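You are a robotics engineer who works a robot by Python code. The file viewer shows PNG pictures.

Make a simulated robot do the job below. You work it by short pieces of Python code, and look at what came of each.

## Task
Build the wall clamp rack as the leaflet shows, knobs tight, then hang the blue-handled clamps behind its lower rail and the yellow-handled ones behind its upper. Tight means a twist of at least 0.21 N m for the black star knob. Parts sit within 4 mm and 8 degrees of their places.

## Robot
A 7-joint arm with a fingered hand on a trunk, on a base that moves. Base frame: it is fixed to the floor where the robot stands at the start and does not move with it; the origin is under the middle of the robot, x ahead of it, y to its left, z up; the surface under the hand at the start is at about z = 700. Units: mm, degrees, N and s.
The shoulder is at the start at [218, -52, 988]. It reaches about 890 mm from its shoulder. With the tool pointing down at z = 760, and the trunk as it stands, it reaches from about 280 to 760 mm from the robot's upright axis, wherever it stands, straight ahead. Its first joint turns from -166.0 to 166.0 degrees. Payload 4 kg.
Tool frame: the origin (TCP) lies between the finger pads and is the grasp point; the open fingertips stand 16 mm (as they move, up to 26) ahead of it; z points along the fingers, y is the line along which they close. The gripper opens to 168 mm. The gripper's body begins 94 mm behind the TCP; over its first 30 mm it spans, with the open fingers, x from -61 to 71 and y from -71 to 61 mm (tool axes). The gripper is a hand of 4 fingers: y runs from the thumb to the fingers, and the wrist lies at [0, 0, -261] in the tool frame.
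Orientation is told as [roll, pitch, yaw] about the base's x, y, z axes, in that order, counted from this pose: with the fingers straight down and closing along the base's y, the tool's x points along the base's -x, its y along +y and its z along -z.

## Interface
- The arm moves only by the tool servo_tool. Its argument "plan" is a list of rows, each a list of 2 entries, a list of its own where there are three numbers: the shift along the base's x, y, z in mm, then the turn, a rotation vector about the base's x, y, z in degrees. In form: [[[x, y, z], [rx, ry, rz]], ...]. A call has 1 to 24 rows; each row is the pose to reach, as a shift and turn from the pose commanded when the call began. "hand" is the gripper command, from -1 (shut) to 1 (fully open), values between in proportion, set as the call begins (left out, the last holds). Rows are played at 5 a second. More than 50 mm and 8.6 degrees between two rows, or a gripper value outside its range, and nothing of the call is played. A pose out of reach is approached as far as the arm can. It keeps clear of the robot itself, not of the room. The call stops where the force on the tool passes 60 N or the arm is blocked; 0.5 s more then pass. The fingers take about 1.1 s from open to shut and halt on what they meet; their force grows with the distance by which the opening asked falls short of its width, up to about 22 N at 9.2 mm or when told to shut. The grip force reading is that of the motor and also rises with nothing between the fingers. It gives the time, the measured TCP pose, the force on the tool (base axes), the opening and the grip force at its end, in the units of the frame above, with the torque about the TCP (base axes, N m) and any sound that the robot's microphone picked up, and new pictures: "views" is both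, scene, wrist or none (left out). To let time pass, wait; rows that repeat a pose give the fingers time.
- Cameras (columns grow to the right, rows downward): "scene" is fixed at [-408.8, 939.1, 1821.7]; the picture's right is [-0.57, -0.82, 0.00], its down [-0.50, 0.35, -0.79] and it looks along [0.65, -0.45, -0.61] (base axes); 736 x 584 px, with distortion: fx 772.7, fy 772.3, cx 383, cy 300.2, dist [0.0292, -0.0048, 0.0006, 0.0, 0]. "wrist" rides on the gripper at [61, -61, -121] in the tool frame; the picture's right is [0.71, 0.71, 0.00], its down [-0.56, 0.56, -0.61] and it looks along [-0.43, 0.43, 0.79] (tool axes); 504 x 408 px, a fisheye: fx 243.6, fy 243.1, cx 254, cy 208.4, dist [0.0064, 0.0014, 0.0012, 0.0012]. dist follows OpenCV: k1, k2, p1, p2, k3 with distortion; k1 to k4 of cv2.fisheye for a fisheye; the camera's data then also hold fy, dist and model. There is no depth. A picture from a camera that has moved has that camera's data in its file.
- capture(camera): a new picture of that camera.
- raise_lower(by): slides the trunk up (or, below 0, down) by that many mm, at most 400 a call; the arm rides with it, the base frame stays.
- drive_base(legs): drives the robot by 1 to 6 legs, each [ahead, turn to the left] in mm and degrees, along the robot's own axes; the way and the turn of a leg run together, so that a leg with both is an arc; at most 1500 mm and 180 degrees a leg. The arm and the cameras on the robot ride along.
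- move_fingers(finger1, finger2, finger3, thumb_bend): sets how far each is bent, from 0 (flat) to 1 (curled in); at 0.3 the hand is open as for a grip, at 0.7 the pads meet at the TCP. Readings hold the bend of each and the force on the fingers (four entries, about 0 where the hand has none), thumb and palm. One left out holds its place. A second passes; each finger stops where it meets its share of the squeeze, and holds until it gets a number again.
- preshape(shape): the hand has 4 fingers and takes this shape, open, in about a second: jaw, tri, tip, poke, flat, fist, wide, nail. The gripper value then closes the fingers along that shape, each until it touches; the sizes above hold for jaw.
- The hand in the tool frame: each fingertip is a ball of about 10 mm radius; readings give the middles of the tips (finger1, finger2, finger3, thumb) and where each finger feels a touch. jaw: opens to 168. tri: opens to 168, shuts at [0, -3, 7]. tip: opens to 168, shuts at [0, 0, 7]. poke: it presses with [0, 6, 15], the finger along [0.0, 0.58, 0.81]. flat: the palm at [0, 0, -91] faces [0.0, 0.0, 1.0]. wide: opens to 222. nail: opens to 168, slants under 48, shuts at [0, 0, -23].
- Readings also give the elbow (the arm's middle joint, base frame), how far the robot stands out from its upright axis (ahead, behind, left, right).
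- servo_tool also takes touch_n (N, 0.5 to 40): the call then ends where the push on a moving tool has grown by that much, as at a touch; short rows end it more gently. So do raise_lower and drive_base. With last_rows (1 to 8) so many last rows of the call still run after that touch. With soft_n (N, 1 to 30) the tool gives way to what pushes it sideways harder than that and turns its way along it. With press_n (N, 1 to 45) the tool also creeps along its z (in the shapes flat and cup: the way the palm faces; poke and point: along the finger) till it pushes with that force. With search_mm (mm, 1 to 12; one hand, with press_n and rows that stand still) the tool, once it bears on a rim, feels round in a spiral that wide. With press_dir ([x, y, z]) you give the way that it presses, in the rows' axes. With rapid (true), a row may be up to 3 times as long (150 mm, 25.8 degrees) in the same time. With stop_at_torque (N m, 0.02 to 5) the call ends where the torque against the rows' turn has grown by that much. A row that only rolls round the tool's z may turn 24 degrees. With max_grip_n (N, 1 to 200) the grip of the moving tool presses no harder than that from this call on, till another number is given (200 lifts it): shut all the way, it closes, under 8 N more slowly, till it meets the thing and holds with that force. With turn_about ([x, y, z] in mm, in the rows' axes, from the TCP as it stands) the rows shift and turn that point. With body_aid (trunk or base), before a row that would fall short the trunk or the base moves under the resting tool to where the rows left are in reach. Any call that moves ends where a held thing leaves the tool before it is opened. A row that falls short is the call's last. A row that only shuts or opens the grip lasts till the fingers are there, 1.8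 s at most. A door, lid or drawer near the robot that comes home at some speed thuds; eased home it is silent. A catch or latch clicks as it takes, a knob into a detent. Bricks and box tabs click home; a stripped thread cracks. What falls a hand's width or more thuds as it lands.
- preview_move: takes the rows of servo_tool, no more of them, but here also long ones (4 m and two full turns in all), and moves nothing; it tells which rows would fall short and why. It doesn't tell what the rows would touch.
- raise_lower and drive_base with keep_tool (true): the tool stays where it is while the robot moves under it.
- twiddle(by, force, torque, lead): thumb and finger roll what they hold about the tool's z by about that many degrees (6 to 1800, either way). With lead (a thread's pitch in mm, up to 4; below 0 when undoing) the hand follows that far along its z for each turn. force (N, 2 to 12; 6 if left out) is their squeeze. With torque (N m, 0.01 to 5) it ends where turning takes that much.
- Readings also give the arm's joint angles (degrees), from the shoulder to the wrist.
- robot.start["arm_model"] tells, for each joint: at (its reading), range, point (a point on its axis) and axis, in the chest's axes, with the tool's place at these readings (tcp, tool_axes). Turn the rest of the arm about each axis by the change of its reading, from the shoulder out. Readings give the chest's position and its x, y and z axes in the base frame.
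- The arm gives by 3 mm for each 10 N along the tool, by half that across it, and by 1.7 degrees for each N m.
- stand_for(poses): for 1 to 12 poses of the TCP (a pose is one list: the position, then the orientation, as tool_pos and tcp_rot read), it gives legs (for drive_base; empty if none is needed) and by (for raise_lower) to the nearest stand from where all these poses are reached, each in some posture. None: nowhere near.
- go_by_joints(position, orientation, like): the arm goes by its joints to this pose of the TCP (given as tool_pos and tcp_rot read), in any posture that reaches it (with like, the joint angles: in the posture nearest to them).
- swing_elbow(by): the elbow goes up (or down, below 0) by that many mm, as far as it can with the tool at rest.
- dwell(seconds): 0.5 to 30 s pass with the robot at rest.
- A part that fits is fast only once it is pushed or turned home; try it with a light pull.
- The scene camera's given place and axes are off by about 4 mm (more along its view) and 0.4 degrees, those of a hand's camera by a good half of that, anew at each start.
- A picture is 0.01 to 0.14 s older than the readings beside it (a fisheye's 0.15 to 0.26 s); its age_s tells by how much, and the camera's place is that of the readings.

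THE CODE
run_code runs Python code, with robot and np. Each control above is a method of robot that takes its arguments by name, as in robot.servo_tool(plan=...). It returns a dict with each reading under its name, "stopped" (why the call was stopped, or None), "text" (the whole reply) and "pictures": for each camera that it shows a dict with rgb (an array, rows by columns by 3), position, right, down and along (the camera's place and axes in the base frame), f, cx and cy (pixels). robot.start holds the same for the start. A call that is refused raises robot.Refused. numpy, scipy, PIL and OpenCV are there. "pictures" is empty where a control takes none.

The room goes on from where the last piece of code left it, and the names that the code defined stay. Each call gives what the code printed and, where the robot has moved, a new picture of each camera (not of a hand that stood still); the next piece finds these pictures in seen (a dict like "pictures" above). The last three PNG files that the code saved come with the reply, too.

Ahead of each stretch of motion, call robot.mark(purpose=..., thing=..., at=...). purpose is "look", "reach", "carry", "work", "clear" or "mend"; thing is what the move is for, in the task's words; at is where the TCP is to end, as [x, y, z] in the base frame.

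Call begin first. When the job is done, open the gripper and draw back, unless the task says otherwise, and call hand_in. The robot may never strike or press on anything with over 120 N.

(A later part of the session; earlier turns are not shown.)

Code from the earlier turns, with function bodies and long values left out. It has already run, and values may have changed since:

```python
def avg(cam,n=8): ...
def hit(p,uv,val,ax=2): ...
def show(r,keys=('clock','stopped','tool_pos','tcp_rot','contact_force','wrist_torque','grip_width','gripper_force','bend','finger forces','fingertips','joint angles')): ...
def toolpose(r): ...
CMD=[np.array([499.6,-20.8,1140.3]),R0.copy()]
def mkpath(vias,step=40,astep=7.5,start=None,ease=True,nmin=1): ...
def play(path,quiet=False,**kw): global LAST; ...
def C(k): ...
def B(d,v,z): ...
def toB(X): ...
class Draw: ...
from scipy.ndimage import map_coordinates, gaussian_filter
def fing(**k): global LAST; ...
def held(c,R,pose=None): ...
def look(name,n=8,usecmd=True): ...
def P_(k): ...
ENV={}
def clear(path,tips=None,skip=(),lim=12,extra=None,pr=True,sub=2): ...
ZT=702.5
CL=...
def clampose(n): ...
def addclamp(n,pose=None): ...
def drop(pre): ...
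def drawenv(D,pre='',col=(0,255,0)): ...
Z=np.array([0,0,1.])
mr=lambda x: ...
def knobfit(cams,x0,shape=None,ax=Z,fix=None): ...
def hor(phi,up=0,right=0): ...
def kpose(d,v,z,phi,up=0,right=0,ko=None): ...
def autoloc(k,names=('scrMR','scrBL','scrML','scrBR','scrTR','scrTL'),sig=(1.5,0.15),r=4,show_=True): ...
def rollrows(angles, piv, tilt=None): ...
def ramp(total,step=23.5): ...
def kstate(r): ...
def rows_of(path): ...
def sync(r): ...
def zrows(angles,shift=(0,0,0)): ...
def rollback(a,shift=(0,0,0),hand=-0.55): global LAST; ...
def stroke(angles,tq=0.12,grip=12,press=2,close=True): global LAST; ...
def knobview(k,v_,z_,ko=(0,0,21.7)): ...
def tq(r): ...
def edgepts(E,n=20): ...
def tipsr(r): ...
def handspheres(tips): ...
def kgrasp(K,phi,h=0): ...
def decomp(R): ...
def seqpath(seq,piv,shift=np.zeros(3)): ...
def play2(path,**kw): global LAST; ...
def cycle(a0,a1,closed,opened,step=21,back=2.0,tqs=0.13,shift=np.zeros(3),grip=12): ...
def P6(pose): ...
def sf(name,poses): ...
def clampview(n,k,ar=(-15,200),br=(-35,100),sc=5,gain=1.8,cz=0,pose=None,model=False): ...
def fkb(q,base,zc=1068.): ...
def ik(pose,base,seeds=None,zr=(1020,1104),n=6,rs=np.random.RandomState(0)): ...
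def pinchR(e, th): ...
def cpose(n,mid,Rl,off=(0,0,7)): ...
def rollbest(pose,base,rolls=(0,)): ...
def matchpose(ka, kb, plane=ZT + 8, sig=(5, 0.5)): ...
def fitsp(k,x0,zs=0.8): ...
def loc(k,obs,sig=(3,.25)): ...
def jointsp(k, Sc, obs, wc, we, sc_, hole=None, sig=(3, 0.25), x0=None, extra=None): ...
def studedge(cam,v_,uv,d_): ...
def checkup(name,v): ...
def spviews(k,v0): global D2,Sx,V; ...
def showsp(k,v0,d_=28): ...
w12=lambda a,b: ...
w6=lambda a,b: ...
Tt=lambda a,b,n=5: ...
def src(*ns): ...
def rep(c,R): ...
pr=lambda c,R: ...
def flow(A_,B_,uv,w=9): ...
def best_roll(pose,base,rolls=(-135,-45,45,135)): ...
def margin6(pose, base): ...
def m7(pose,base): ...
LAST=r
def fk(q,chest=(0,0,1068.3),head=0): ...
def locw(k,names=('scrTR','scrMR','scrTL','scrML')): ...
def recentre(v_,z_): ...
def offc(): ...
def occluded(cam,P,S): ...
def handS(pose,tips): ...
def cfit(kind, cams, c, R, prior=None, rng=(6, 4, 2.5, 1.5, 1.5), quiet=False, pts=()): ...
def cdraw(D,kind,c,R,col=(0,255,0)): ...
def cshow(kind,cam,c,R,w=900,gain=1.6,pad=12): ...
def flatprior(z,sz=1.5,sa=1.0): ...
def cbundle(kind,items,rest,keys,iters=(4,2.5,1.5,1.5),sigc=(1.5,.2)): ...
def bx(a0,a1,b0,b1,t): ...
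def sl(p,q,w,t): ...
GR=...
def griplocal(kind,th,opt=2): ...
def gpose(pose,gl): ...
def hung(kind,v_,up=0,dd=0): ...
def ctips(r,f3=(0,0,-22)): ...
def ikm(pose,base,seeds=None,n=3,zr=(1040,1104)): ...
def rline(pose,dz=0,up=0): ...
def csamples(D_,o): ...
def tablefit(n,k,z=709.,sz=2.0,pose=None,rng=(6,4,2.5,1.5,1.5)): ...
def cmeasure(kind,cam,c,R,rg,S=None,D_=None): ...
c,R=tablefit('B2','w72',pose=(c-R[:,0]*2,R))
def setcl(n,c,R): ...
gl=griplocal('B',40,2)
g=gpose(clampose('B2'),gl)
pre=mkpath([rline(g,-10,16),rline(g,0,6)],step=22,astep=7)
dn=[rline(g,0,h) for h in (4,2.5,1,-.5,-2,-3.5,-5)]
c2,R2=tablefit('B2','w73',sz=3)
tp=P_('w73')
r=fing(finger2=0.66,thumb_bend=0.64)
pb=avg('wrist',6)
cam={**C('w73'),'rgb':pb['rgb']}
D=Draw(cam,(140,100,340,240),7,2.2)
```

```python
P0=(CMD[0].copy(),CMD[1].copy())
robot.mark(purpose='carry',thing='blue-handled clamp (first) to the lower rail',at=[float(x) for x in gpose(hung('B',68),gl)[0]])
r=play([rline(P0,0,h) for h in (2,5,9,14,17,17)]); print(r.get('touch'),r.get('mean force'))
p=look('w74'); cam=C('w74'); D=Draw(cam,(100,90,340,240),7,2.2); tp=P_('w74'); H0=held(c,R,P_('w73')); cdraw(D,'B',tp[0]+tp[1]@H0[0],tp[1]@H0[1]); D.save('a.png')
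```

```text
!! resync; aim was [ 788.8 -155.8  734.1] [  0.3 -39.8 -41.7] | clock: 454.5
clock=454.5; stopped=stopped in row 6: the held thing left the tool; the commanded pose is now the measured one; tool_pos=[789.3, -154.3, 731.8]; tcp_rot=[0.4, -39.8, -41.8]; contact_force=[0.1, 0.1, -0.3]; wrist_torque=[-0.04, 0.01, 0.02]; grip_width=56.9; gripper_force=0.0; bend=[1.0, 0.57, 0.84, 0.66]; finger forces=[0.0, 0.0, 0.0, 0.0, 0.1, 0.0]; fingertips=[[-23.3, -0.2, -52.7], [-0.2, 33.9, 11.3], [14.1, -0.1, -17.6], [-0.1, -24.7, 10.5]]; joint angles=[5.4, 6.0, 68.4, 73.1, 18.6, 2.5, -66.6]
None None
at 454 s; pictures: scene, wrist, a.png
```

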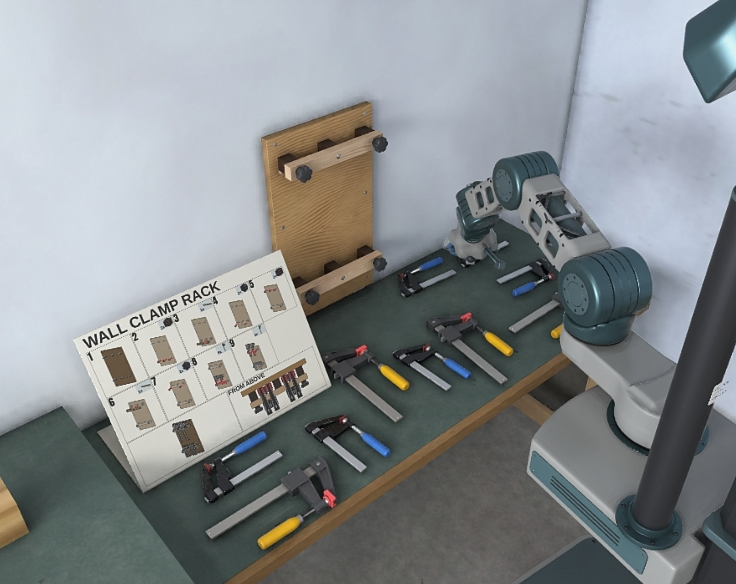

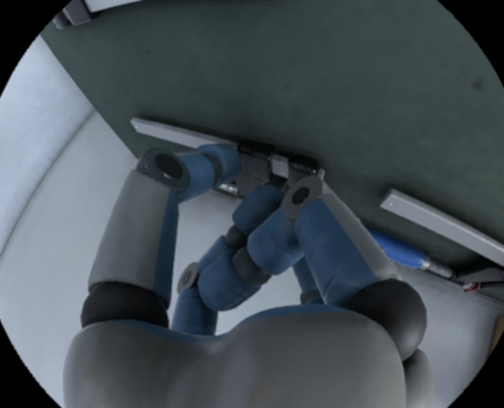

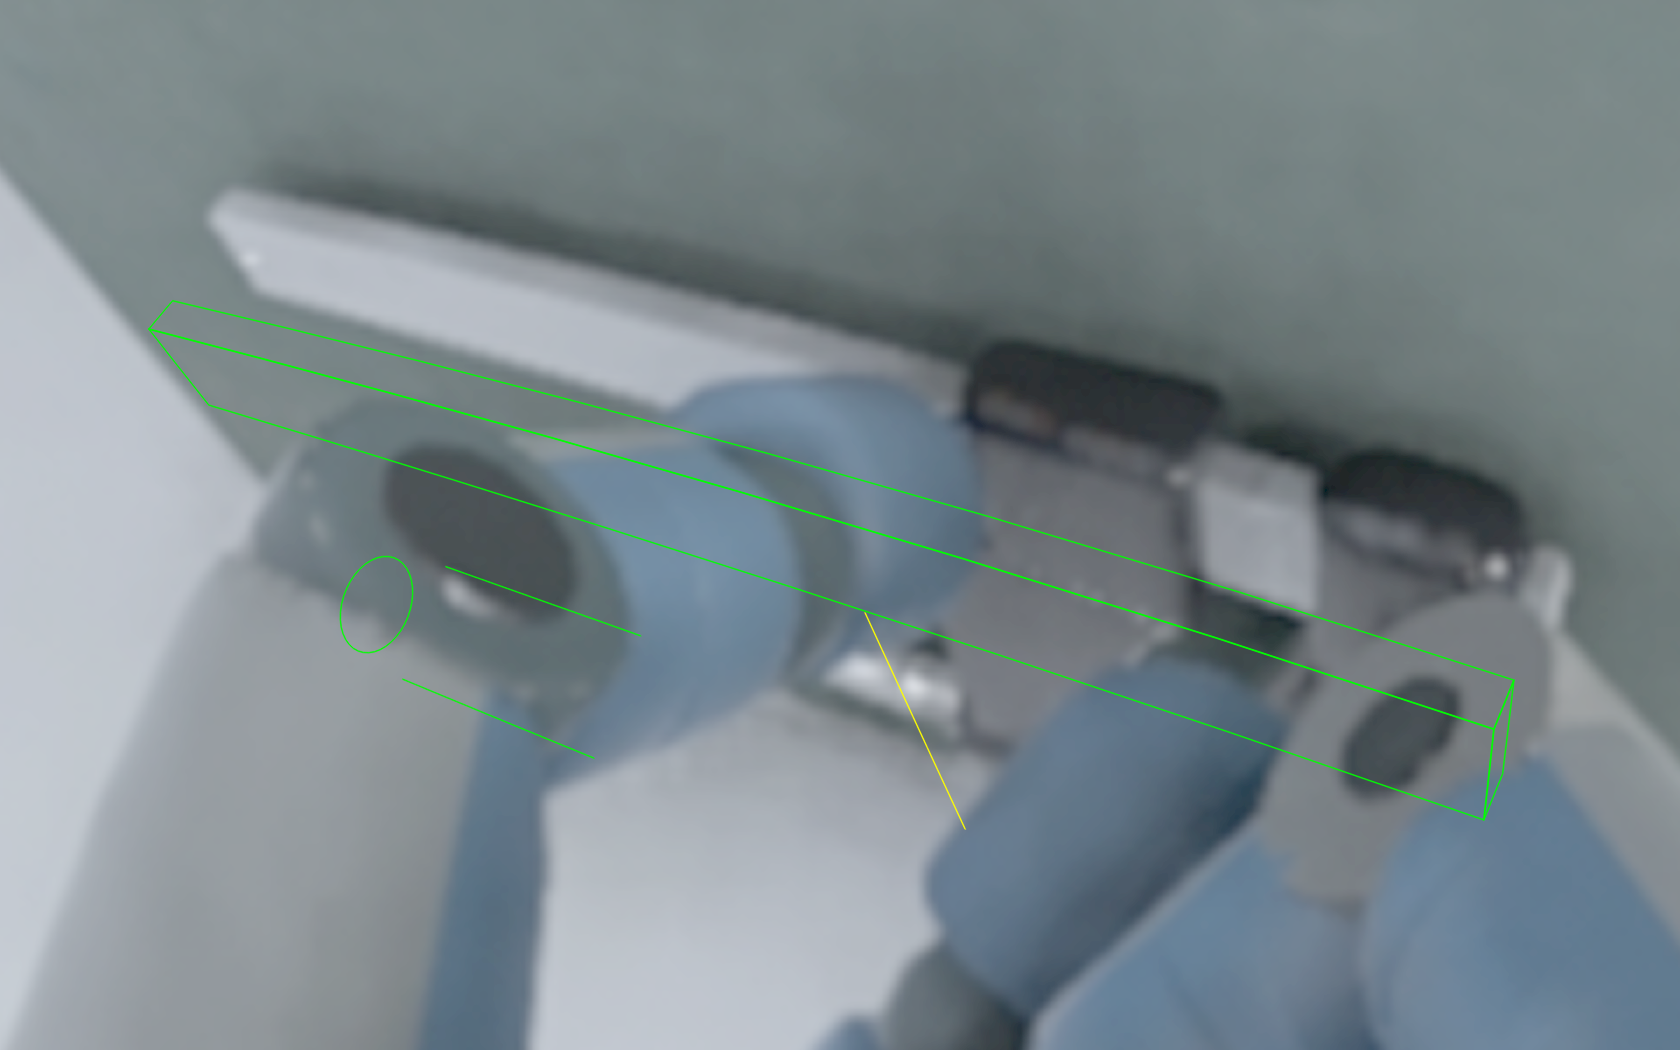

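```python
GR['B'].update(lo=np.array([60.5,-16.3]),hi=np.array([6.5,33.0]))
TS=lambda r:[[124,0,-13],[0,r,7],[-124,0,-13],[0,-r,7]]
for th in (0,4,8):
    g=gpose(clampose('B2'),griplocal('B',th,2)); print(th,clear([g],tips=TS(46),lim=20,pr=False))
gl=griplocal('B',6,2); g=gpose(clampose('B2'),gl); nW=clampose('B2')[1]@np.array([.67,.74,0])
hv=(g[0]+Z*62-nW*28,gpose(clampose('B2'),griplocal('B',12,2))[1])
path=mkpath([rline(CMD,-8,22),hv],step=30,astep=7); pv=robot.preview_move(plan=rows_of(path)); print(pv['text'][:200]); clear([hv],tips=TS(94),lim=40)
if 'every row is in reach' in pv['text']:
    robot.mark(purpose='mend',thing='blue-handled clamp (first): new grip after the slip',at=[float(x) for x in g[0]])
    r=play(path,quiet=True)
    r=robot.preshape(shape='tip'); LAST=r; show(r)
    r=robot.drive_base(legs=[[128,0]],keep_tool=True); LAST=r; show(r); CMD[0],CMD[1]=toolpose(r)
    BASE=(r['chest position'][0],r['chest position'][1],r['robot x, y, heading'][2]); print(BASE)
    p=look('w75'); D=Draw(C('w75'),(0,0,504,408),3.5,1.3); cdraw(D,'B',*clampose('B2')); D.save('a.png')
```

```text
0 {'wall': (-6.3, 'f3t', 0), 'table': (0.2, 'f2t', 0), 'B1handle': (13.9, 'f2d', 0), 'B2bar': (5.5, 'f4t', 0), 'B2fj': (19.5, 'f2t', 0), 'B2fj2': (7.7, 'f2t', 0), 'B2col': (9.5, 'f4t', 0)}
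4 {'wall': (-5.1, 'f3t', 0), 'table': (0.2, 'f2t', 0), 'B1handle': (13.7, 'f2d', 0), 'B2bar': (5.5, 'f4t', 0), 'B2fj': (19.5, 'f2t', 0), 'B2fj2': (7.7, 'f2t', 0), 'B2col': (9.5, 'f4t', 0)}
8 {'wall': (-3.4, 'f3t', 0), 'table': (0.2, 'f2t', 0), 'B1handle': (13.5, 'f2d', 0), 'B2bar': (5.5, 'f4t', 0), 'B2fj': (19.5, 'f2t', 0), 'B2fj2': (7.7, 'f2t', 0), 'B2col': (9.5, 'f4t', 0)}
every row is in reach
fingertips at the last pose, as now bent (base frame): [[773.0, -147.0, 838.0], [785.0, -114.0, 771.0], [749.0, -130.0, 796.0], [751.0, -162.0, 772.0]]
clear {'wall': (18.9, 'f3t', 0)}
clock=457.2; stopped=None; tool_pos=[763.7, -141.5, 781.1]; tcp_rot=[0.1, -12.3, -35.8]; contact_force=[-0.5, 1.0, 0.3]; wrist_torque=[-0.02, 0.0, -0.04]; grip_width=167.9; gripper_force=0.1; bend=[0.16, 0.31, 0.14, 0.3]; finger forces=[0.0, 0.1, 0.0, 0.1, 0.0, 0.1]; fingertips=[[112.3, -0.3, -3.1], [-0.3, 91.4, 8.0], [-113.2, -0.3, -3.4], [-0.1, -90.9, 8.1]]; joint angles=[12.7, 3.5, 68.4, 47.8, 6.6, 51.9, -76.1]
clock=460.5; stopped=None; tool_pos=[765.6, -141.4, 781.3]; tcp_rot=[-0.1, -11.9, -35.7]; contact_force=[0.0, -0.2, -0.1]; wrist_torque=[0.01, 0.0, 0.01]; grip_width=168.0; gripper_force=0.0; bend=[0.04, 0.3, 0.04, 0.3]; finger forces=[0.0, 0.0, 0.1, 0.0, 0.0, 0.0]; fingertips=[[124.1, -0.2, -13.4], [-0.2, 93.3, 6.8], [-124.1, 0.4, -12.4], [0.0, -93.2, 7.1]]; joint angles=[12.0, 10.2, 42.3, 98.9, 3.0, 27.2, -78.2]
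(119.8, 84.4, 0.1)
at 461 s; pictures: scene, wrist, a.png
```

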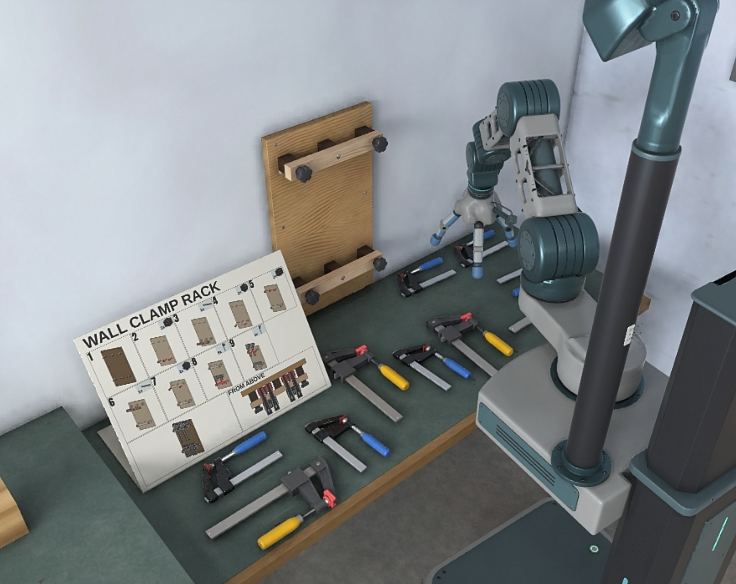

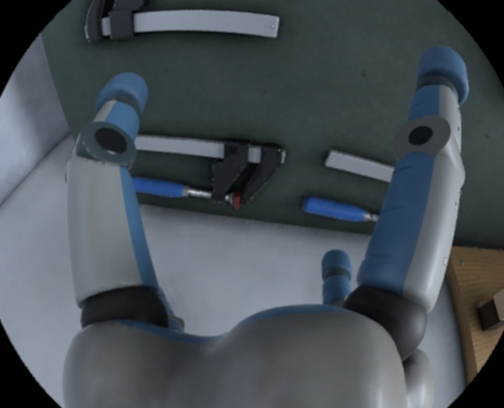

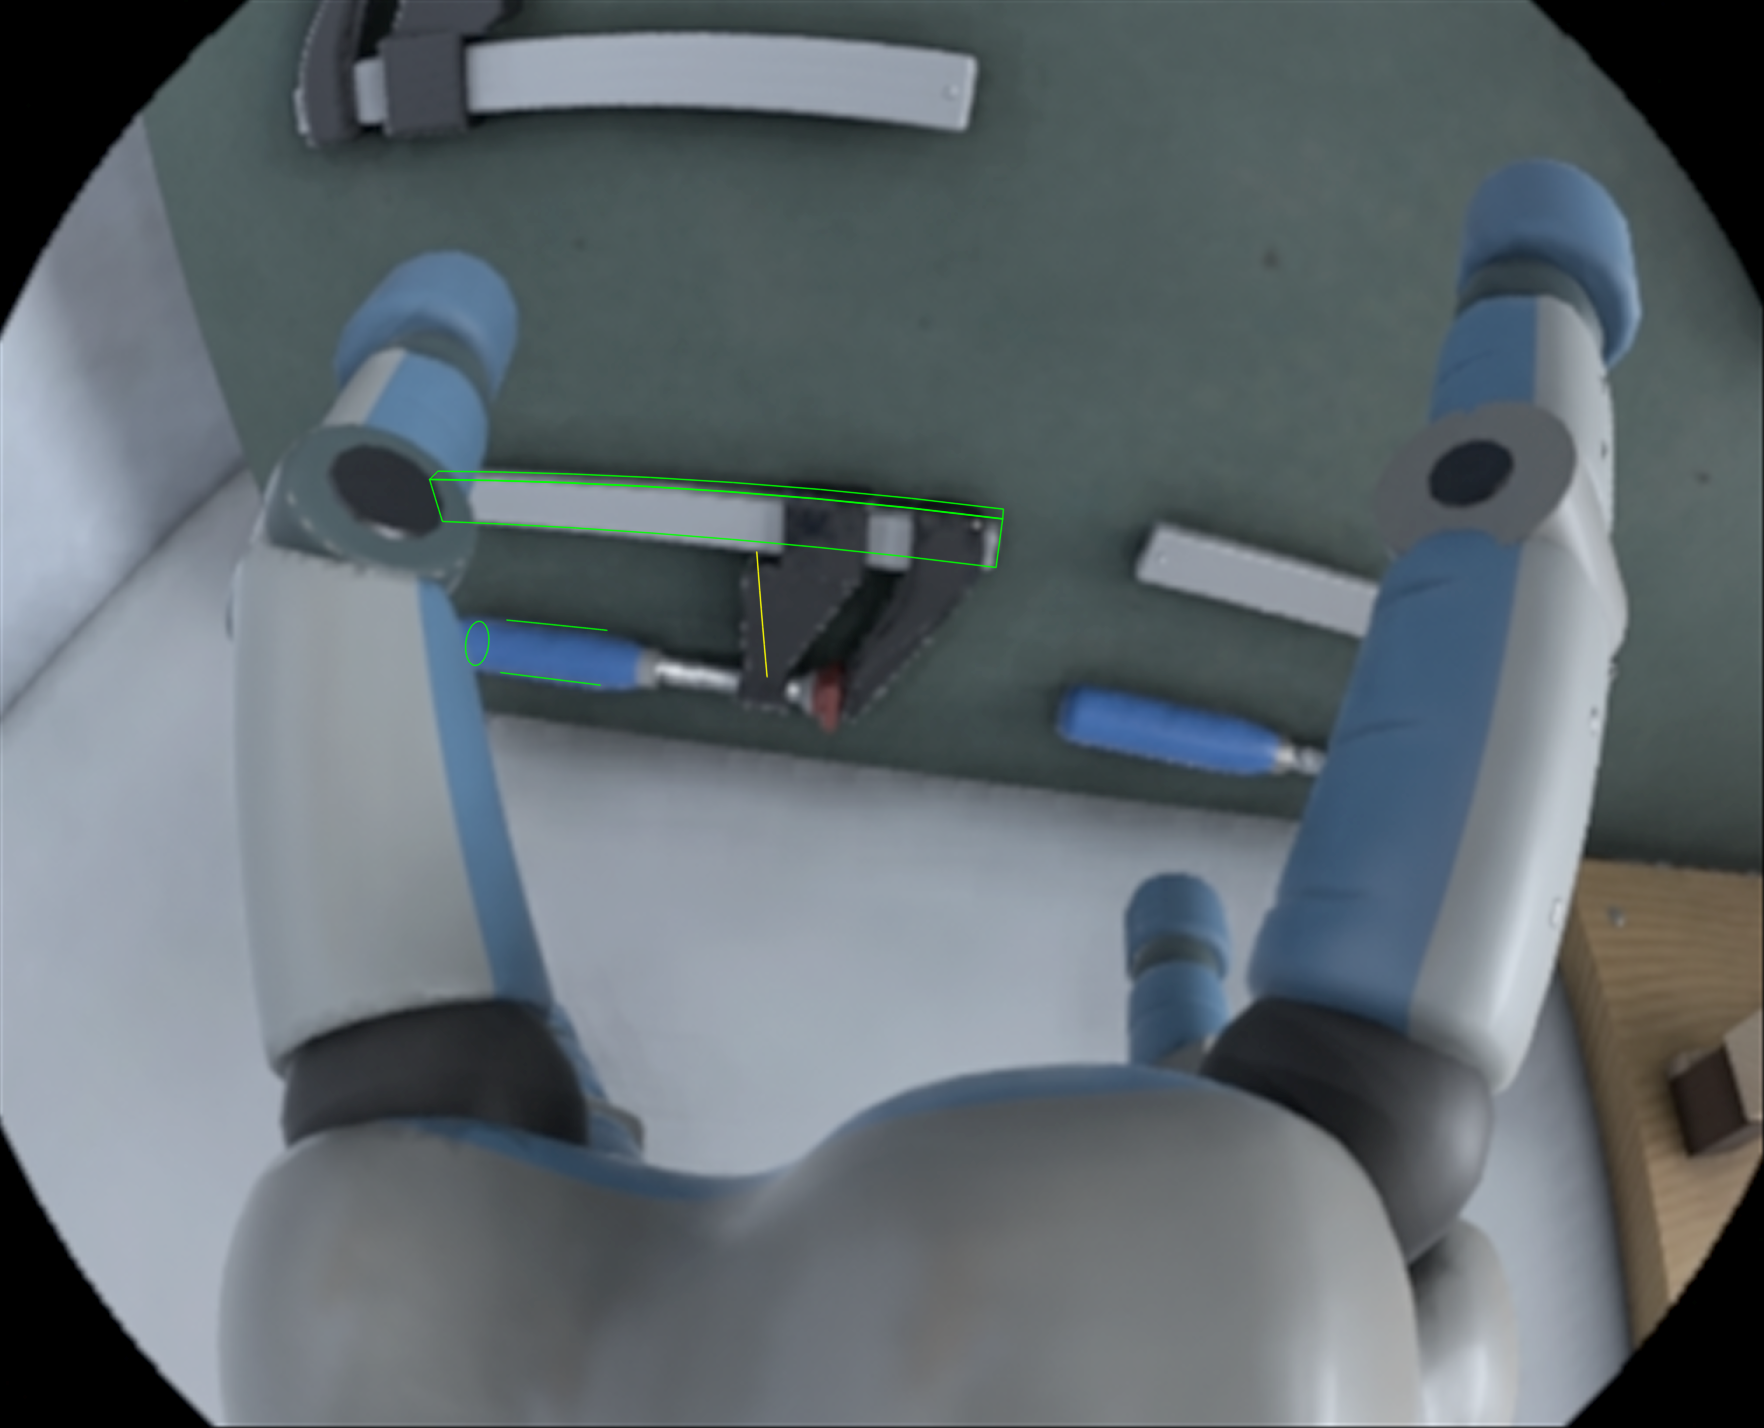

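```python
c,R=tablefit('B2','w75'); cam=C('w75'); D=cshow('B',cam,c,R,1500,2.2)
for b in (GR['B']['lo'],GR['B']['hi']): D.ball(c+R@np.r_[b,3.2],9.5,(255,0,0))
D.save('a.png')
g_=gaussian_filter(cam['rgb'].astype(float).mean(2),.6)
for x in (145,170,200,230,260,290,320,350):
    y0=int(np.interp(x,[140,360],[204,235])); col=g_[y0-6:y0+7,x]; d_=np.diff(col); i=d_.argmax(); y=y0-6+i+.5+(d_[i+1]-d_[i-1])/(2*(2*d_[i]-d_[i-1]-d_[i+1])+1e-9)
    P=hit(cam,(x,y),ZT); print(x,round(y,1),toB(P).round(1),(R.T@(P-c)).round(1))
print(ENV['wall'],toB(ENV['wall'][1]))
D=Draw(cam,(130,170,504,300),4.5,1.3); D.line([B(-18,v_,ZT) for v_ in range(-600,-100,20)],(255,0,0)); D.line([B(0,-130,z_) for z_ in range(718,900,20)],(0,255,0)); D.save('b.png')
```

```text
fisheye {'bar': (18, 0.15), 'handle': (3, 0.12), 'head': (3, 0.1)}
B2 w75 [ 780.59 -123.88  707.01] -85.6 [0.9  1.43]
145 204.3 [ -12.9 -518.5  702.5] [162.2  98.7  -9.5]
170 207.9 [ -12.8 -481.9  702.5] [125.6  97.2  -8.9]
200 212.4 [ -13.3 -442.1  702.5] [85.9 96.3 -8.3]
230 216.7 [ -13.5 -405.1  702.5] [48.9 95.2 -7.7]
260 220.4 [ -13.1 -369.6  702.5] [13.4 93.4 -7.1]
290 224.5 [ -13.4 -334.5  702.5] [-21.6  92.4  -6.5]
320 228.6 [ -13.9 -298.6  702.5] [-57.5  91.6  -5.9]
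350 232.2 [ -13.7 -261.   702.5] [-95.1  90.   -5.3]
('b', array([ 887.49,  243.23, 1200.  ]), array([[ 0.99, -0.11,  0.  ],
       [ 0.11,  0.99,  0.  ],
       [ 0.  ,  0.  ,  1.  ]]), array([  50., 2000., 1200.])) [ -68.   -0. 1200.]
at 461 s; pictures: a.png, b.png
```

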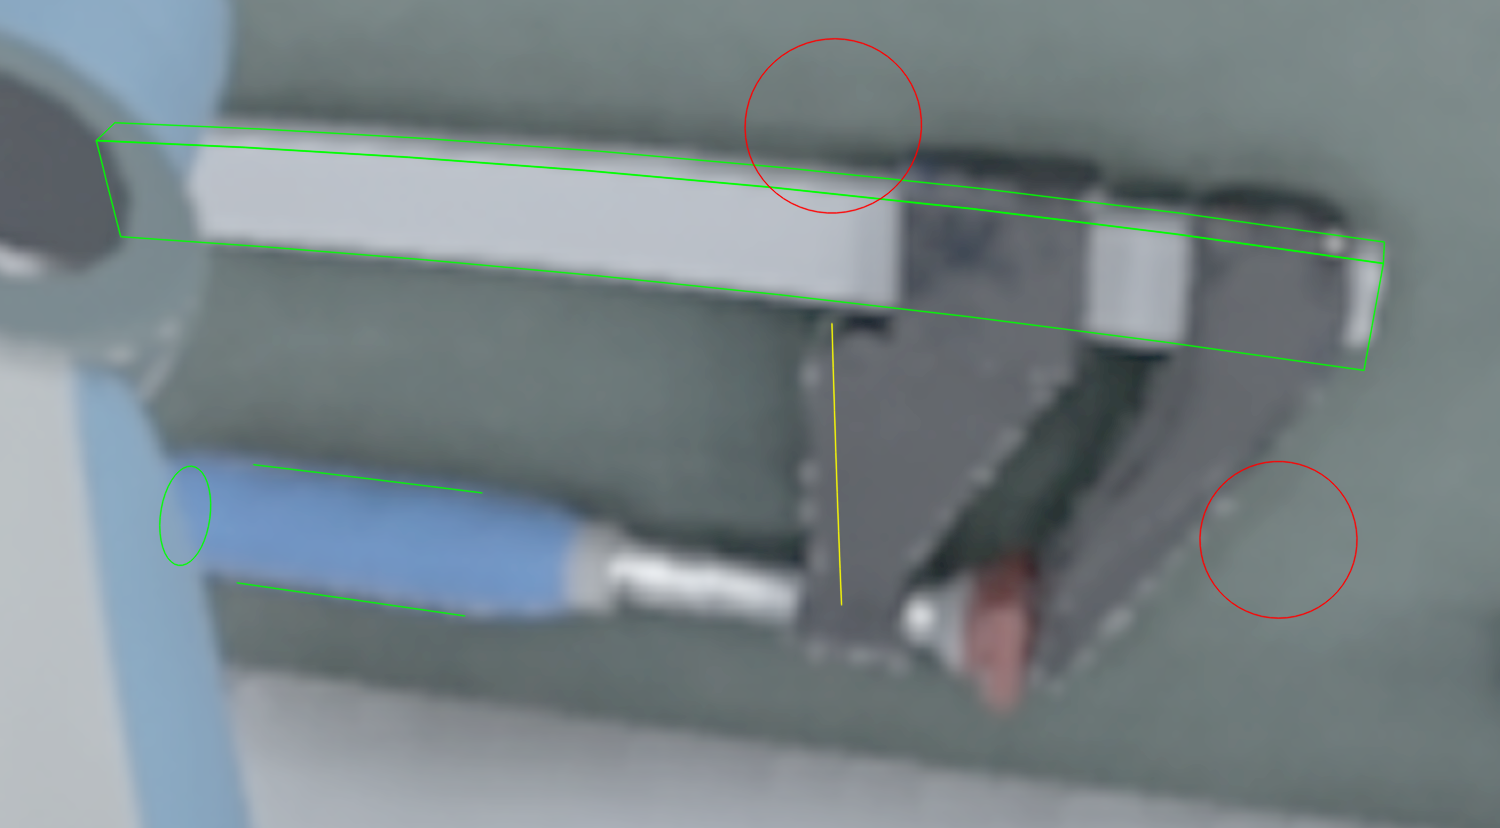

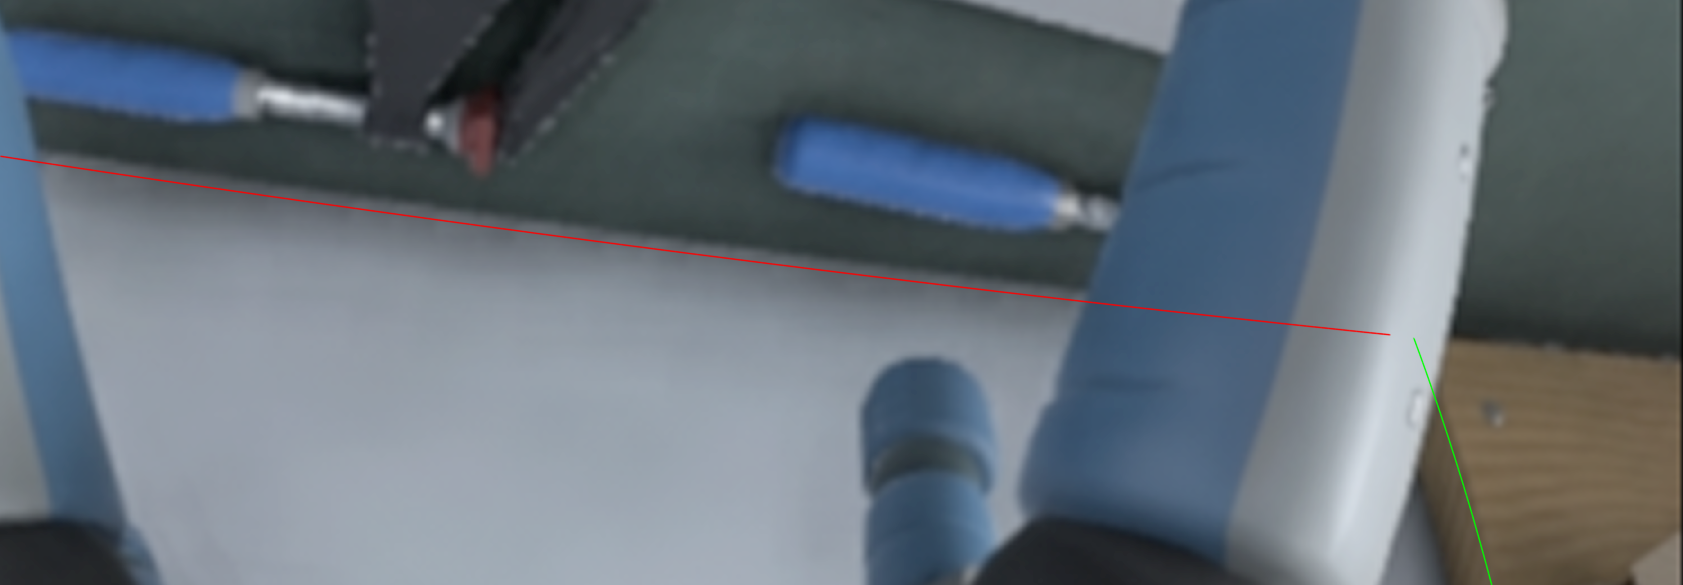

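```python
GR['B'].update(lo=np.array([62.5,-16.3]),hi=np.array([8.,33.0]),ar=64.5)
setcl('B2',c,R); gl=griplocal('B',6,2); g=gpose(clampose('B2'),gl); g=(g[0]-g[1][:,1]*15,g[1])
hv_=lambda r:(r-10)/42-1
pre=mkpath([rline((g[0]-nW*10,g[1]),0,28),rline(g,0,6)],step=20,astep=7); dn=[rline(g,0,h) for h in (4,2.5,1,-.5,-2,-3.5,-5,-6.5)]
clear(pre+dn[:3],tips=TS(61),lim=12)
robot.mark(purpose='reach',thing='blue-handled clamp (first)',at=[float(x) for x in g[0]])
r=play(pre,hand=hv_(61),quiet=True); print(r['fingertips'],r['finger forces']); r=play(dn,touch_n=2); print('height',CMD[0]-g[0],r.get('touch'))
p=look('w76',usecmd=False); cam=C('w76'); D=Draw(cam,(100,90,340,270),7,2.2); cdraw(D,'B',c,R); D.save('a.png')
tp=P_('w76'); print([ (R.T@(tp[0]+tp[1]@np.array(LAST['fingertips'][i])-c)).round(1) for i in (3,1,2)])
```

```text
clear {'wall': (4.5, 'f3t', 4), 'B2fj2': (6.2, 'f2t', 7), 'table': (1.2, 'f2t', 7)}
[[124.1, -0.2, -13.4], [0.2, 61.6, 7.2], [-124.1, 0.4, -12.4], [-0.4, -59.8, 7.2]] [0.0, 0.1, 0.0, 0.1, 0.0, 0.0]
!! resync; aim was [ 781.84 -169.8   712.66] [  0.    -6.   -37.77] | clock: 463.9
clock=463.9; stopped=stopped in row 7: the force on the tool changed by as much as was asked; the commanded pose now lies on the row's line, as far along as the tool got; tool_pos=[780.3, -169.5, 717.1]; tcp_rot=[0.1, -6.0, -37.9]; contact_force=[0.3, -0.6, 1.2]; wrist_torque=[-0.02, 0.02, -0.02]; grip_width=102.4; gripper_force=0.1; bend=[0.04, 0.46, 0.05, 0.46]; finger forces=[0.0, 0.2, 0.0, 0.0, 0.5, 0.0]; fingertips=[[124.8, 0.3, -13.2], [0.3, 60.5, 6.5], [-124.1, -0.7, -12.4], [0.3, -61.4, 6.6]]; joint angles=[15.8, 8.6, 60.0, 78.6, 1.5, 35.6, -77.5]
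height [-1.54  0.3  -2.06] [None, None, None, [6.6, -65.1, 16.4]]
[array([ 91.3, -43.9,   3.3]), array([ 1.1, 38.1,  3.1]), array([128.8,  87.8,  31.5])]
at 464 s; pictures: scene, wrist, a.png
```

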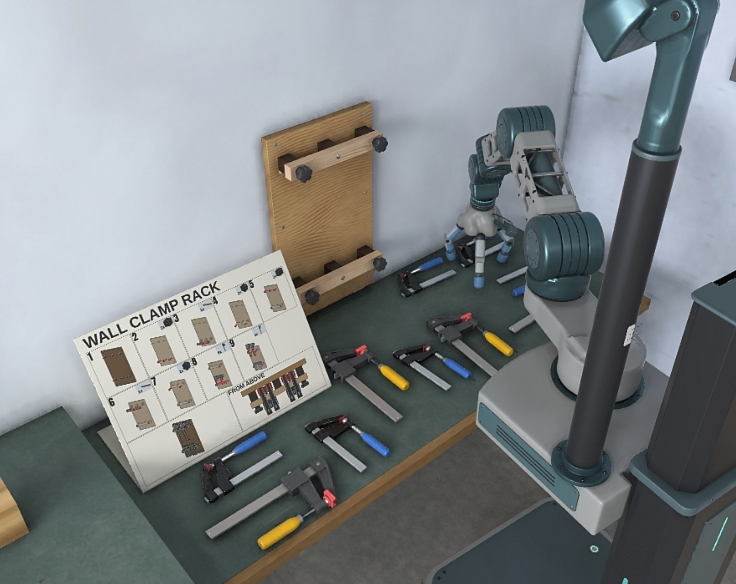

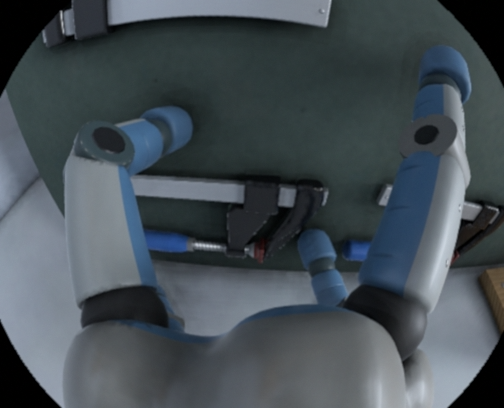

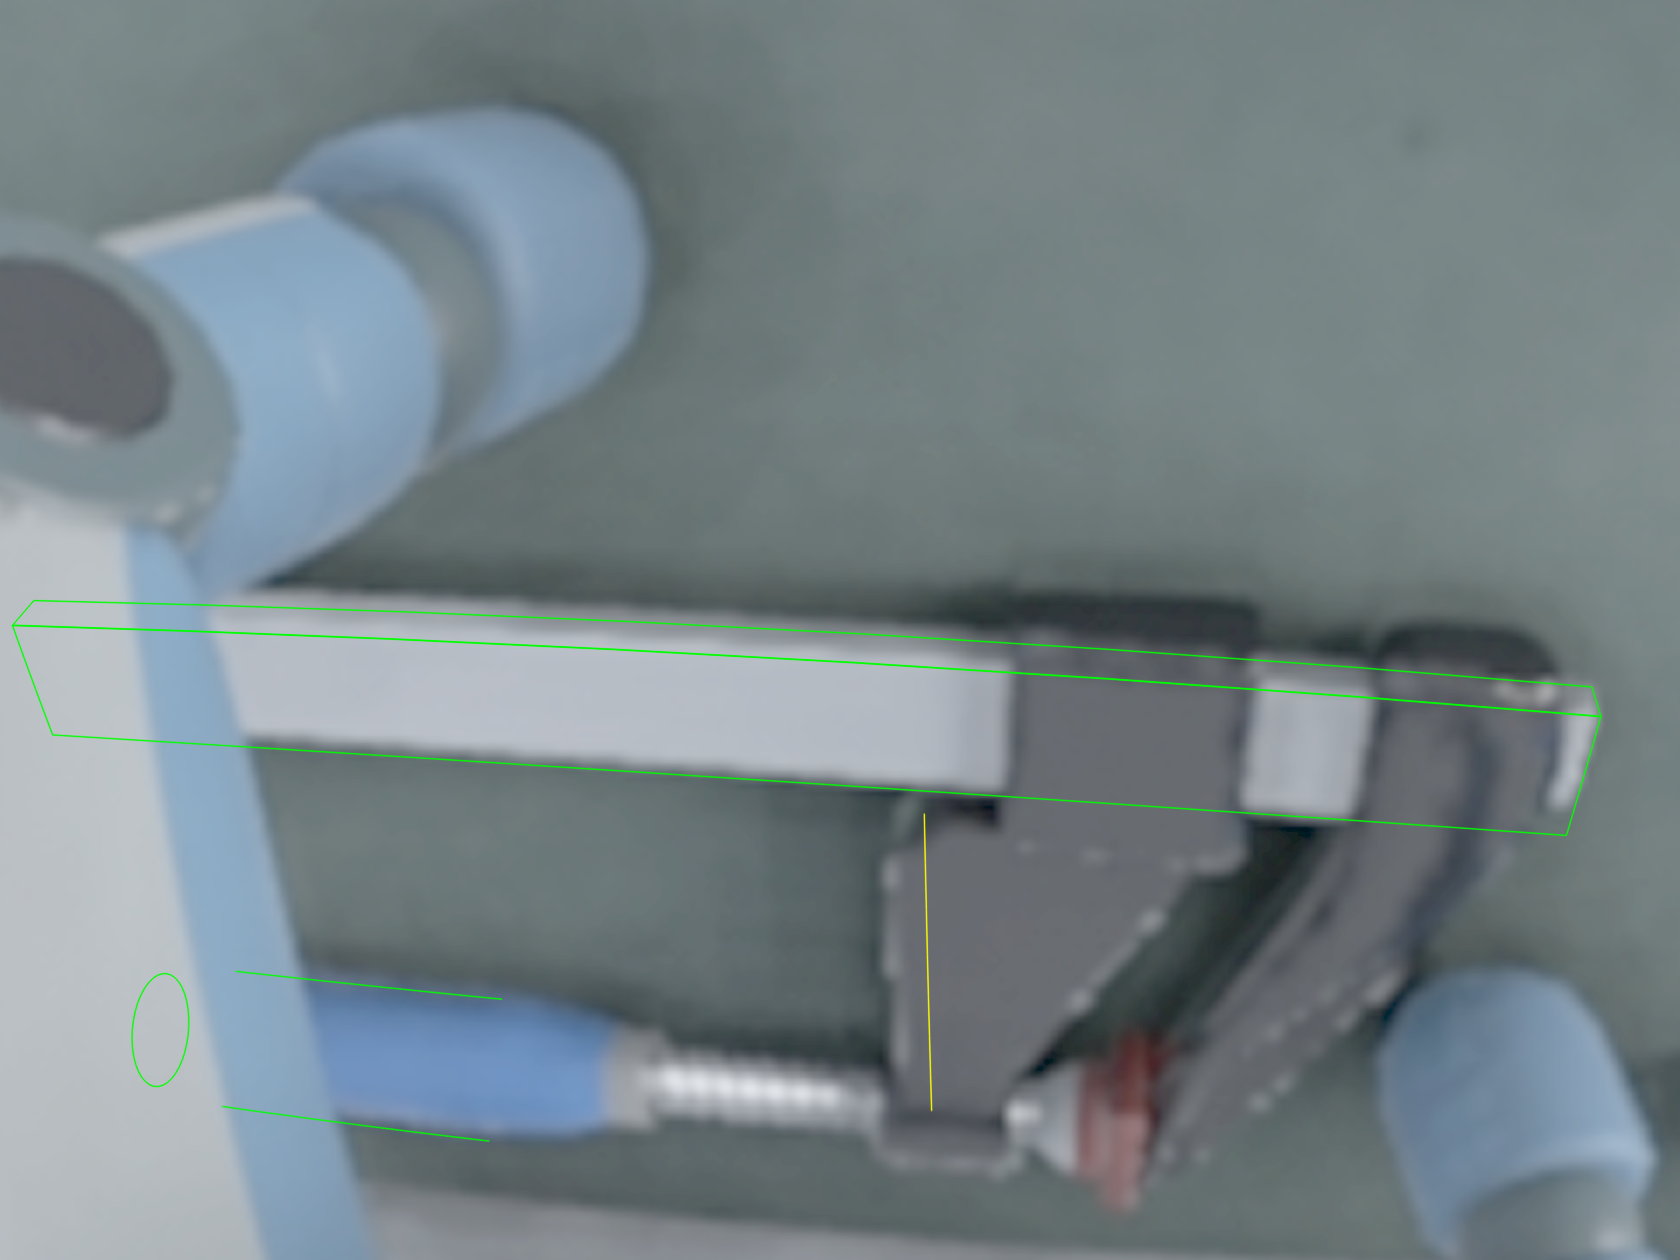

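```python
P0=(CMD[0].copy(),CMD[1].copy())
r=play([P0]*5,hand=-1,max_grip_n=15); print(r.get('touch'),r.get('mean force'))
p=look('w77',usecmd=False); cam=C('w77'); D=Draw(cam,(100,90,340,270),7,2.2); cdraw(D,'B',c,R); D.save('a.png')
```

```text
clock=465.4; stopped=None; tool_pos=[780.1, -169.8, 717.6]; tcp_rot=[0.0, -6.0, -37.9]; contact_force=[-1.2, -0.4, 2.2]; wrist_torque=[-0.06, 0.08, 0.0]; grip_width=78.4; gripper_force=0.2; bend=[0.04, 0.48, 0.05, 0.55]; finger forces=[0.1, 0.1, 0.0, 0.0, 1.8, 0.0]; fingertips=[[124.8, 0.3, -13.2], [0.3, 56.0, 6.8], [-124.1, -0.7, -12.4], [-0.6, -41.5, 7.2]]; joint angles=[15.7, 8.6, 59.9, 78.6, 1.7, 35.7, -77.6]
  err [-0.2 -0.3  0.5] [-0.08  0.06 -0.01]
[None, None, None, [6.0, -44.9, 17.7]] [-0.33, 0.07, 1.15]
at 466 s; pictures: scene, wrist, a.png
```

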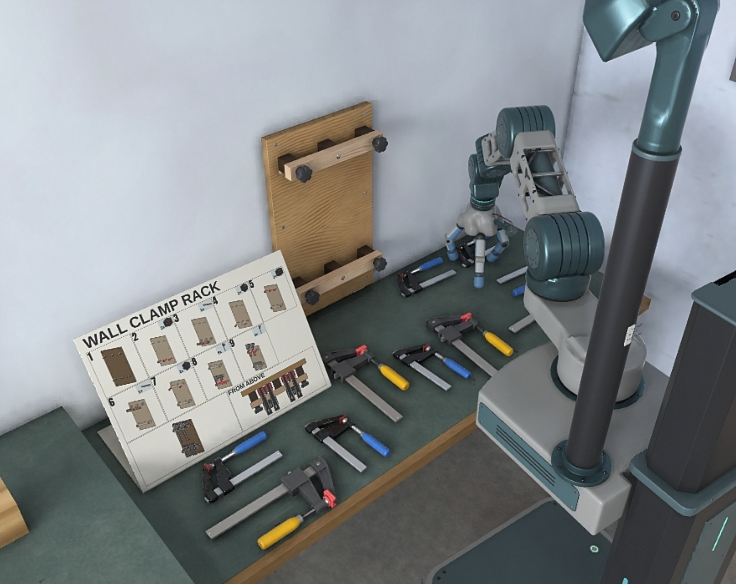

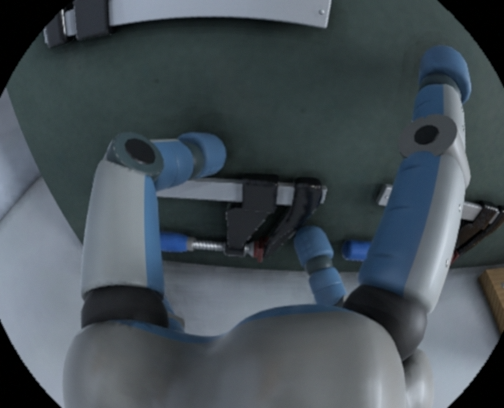

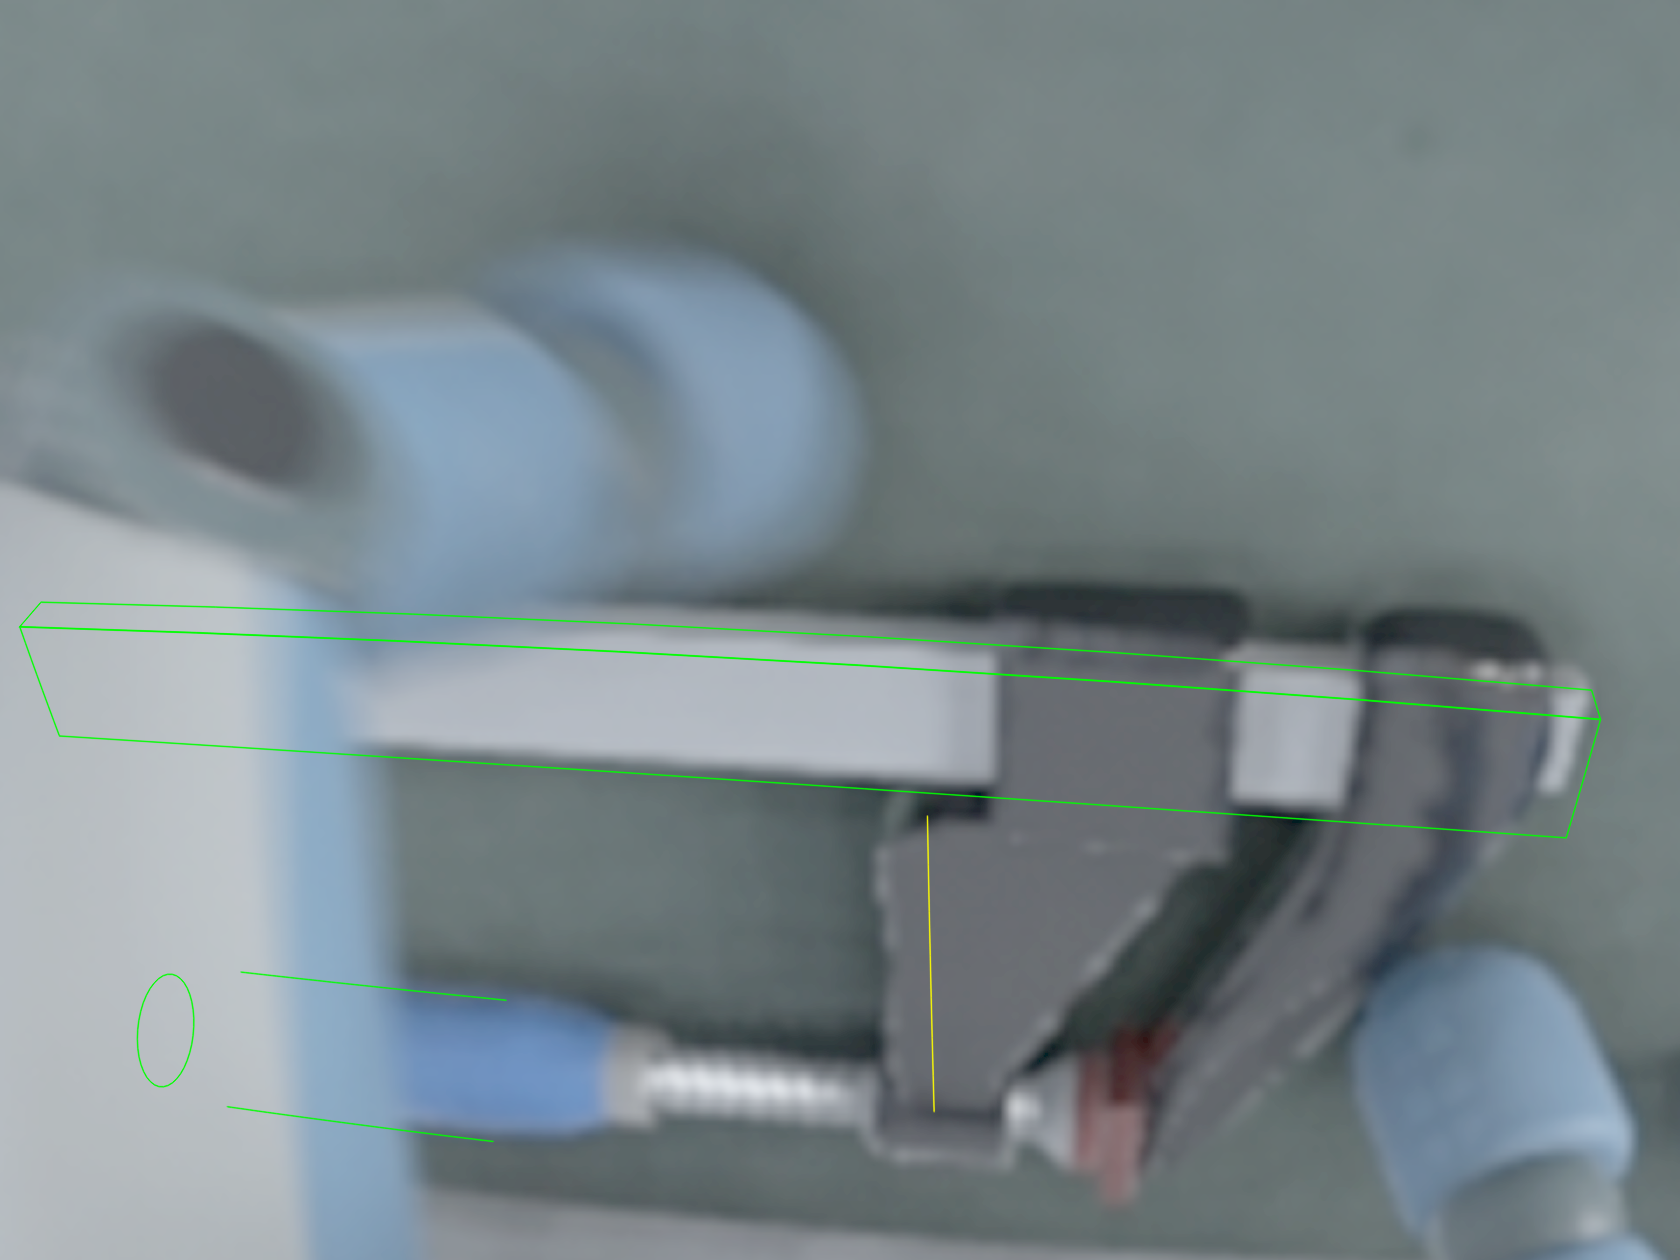

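```python
r=robot.dwell(seconds=1.2); LAST=r; show(r); print(r.get('touch'),r.get('mean force'))
p=look('w77',usecmd=False); cam=C('w77'); D=Draw(cam,(100,90,340,270),7,2.2); cdraw(D,'B',c,R); D.save('a.png')
```

```text
clock=468.1; stopped=None; tool_pos=[779.8, -169.0, 717.4]; tcp_rot=[0.1, -5.6, -37.8]; contact_force=[-0.6, 1.0, 0.4]; wrist_torque=[0.1, 0.19, 0.02]; grip_width=54.3; gripper_force=15.1; bend=[0.19, 0.49, 0.21, 0.65]; finger forces=[2.2, 12.3, 0.0, 0.0, 12.8, 0.0]; fingertips=[[108.0, -0.6, -1.1], [0.1, 52.8, 6.2], [-104.9, -0.4, 3.3], [0.4, -18.4, 5.8]]; joint angles=[15.8, 8.6, 60.1, 78.3, 1.5, 36.1, -77.5]
[[108.0, 0.4, 6.5], [-1.8, 46.3, 6.4], None, [1.5, -11.5, 5.6]] [-0.26, -0.08, 0.62]
at 468 s; pictures: scene, wrist, a.png
```

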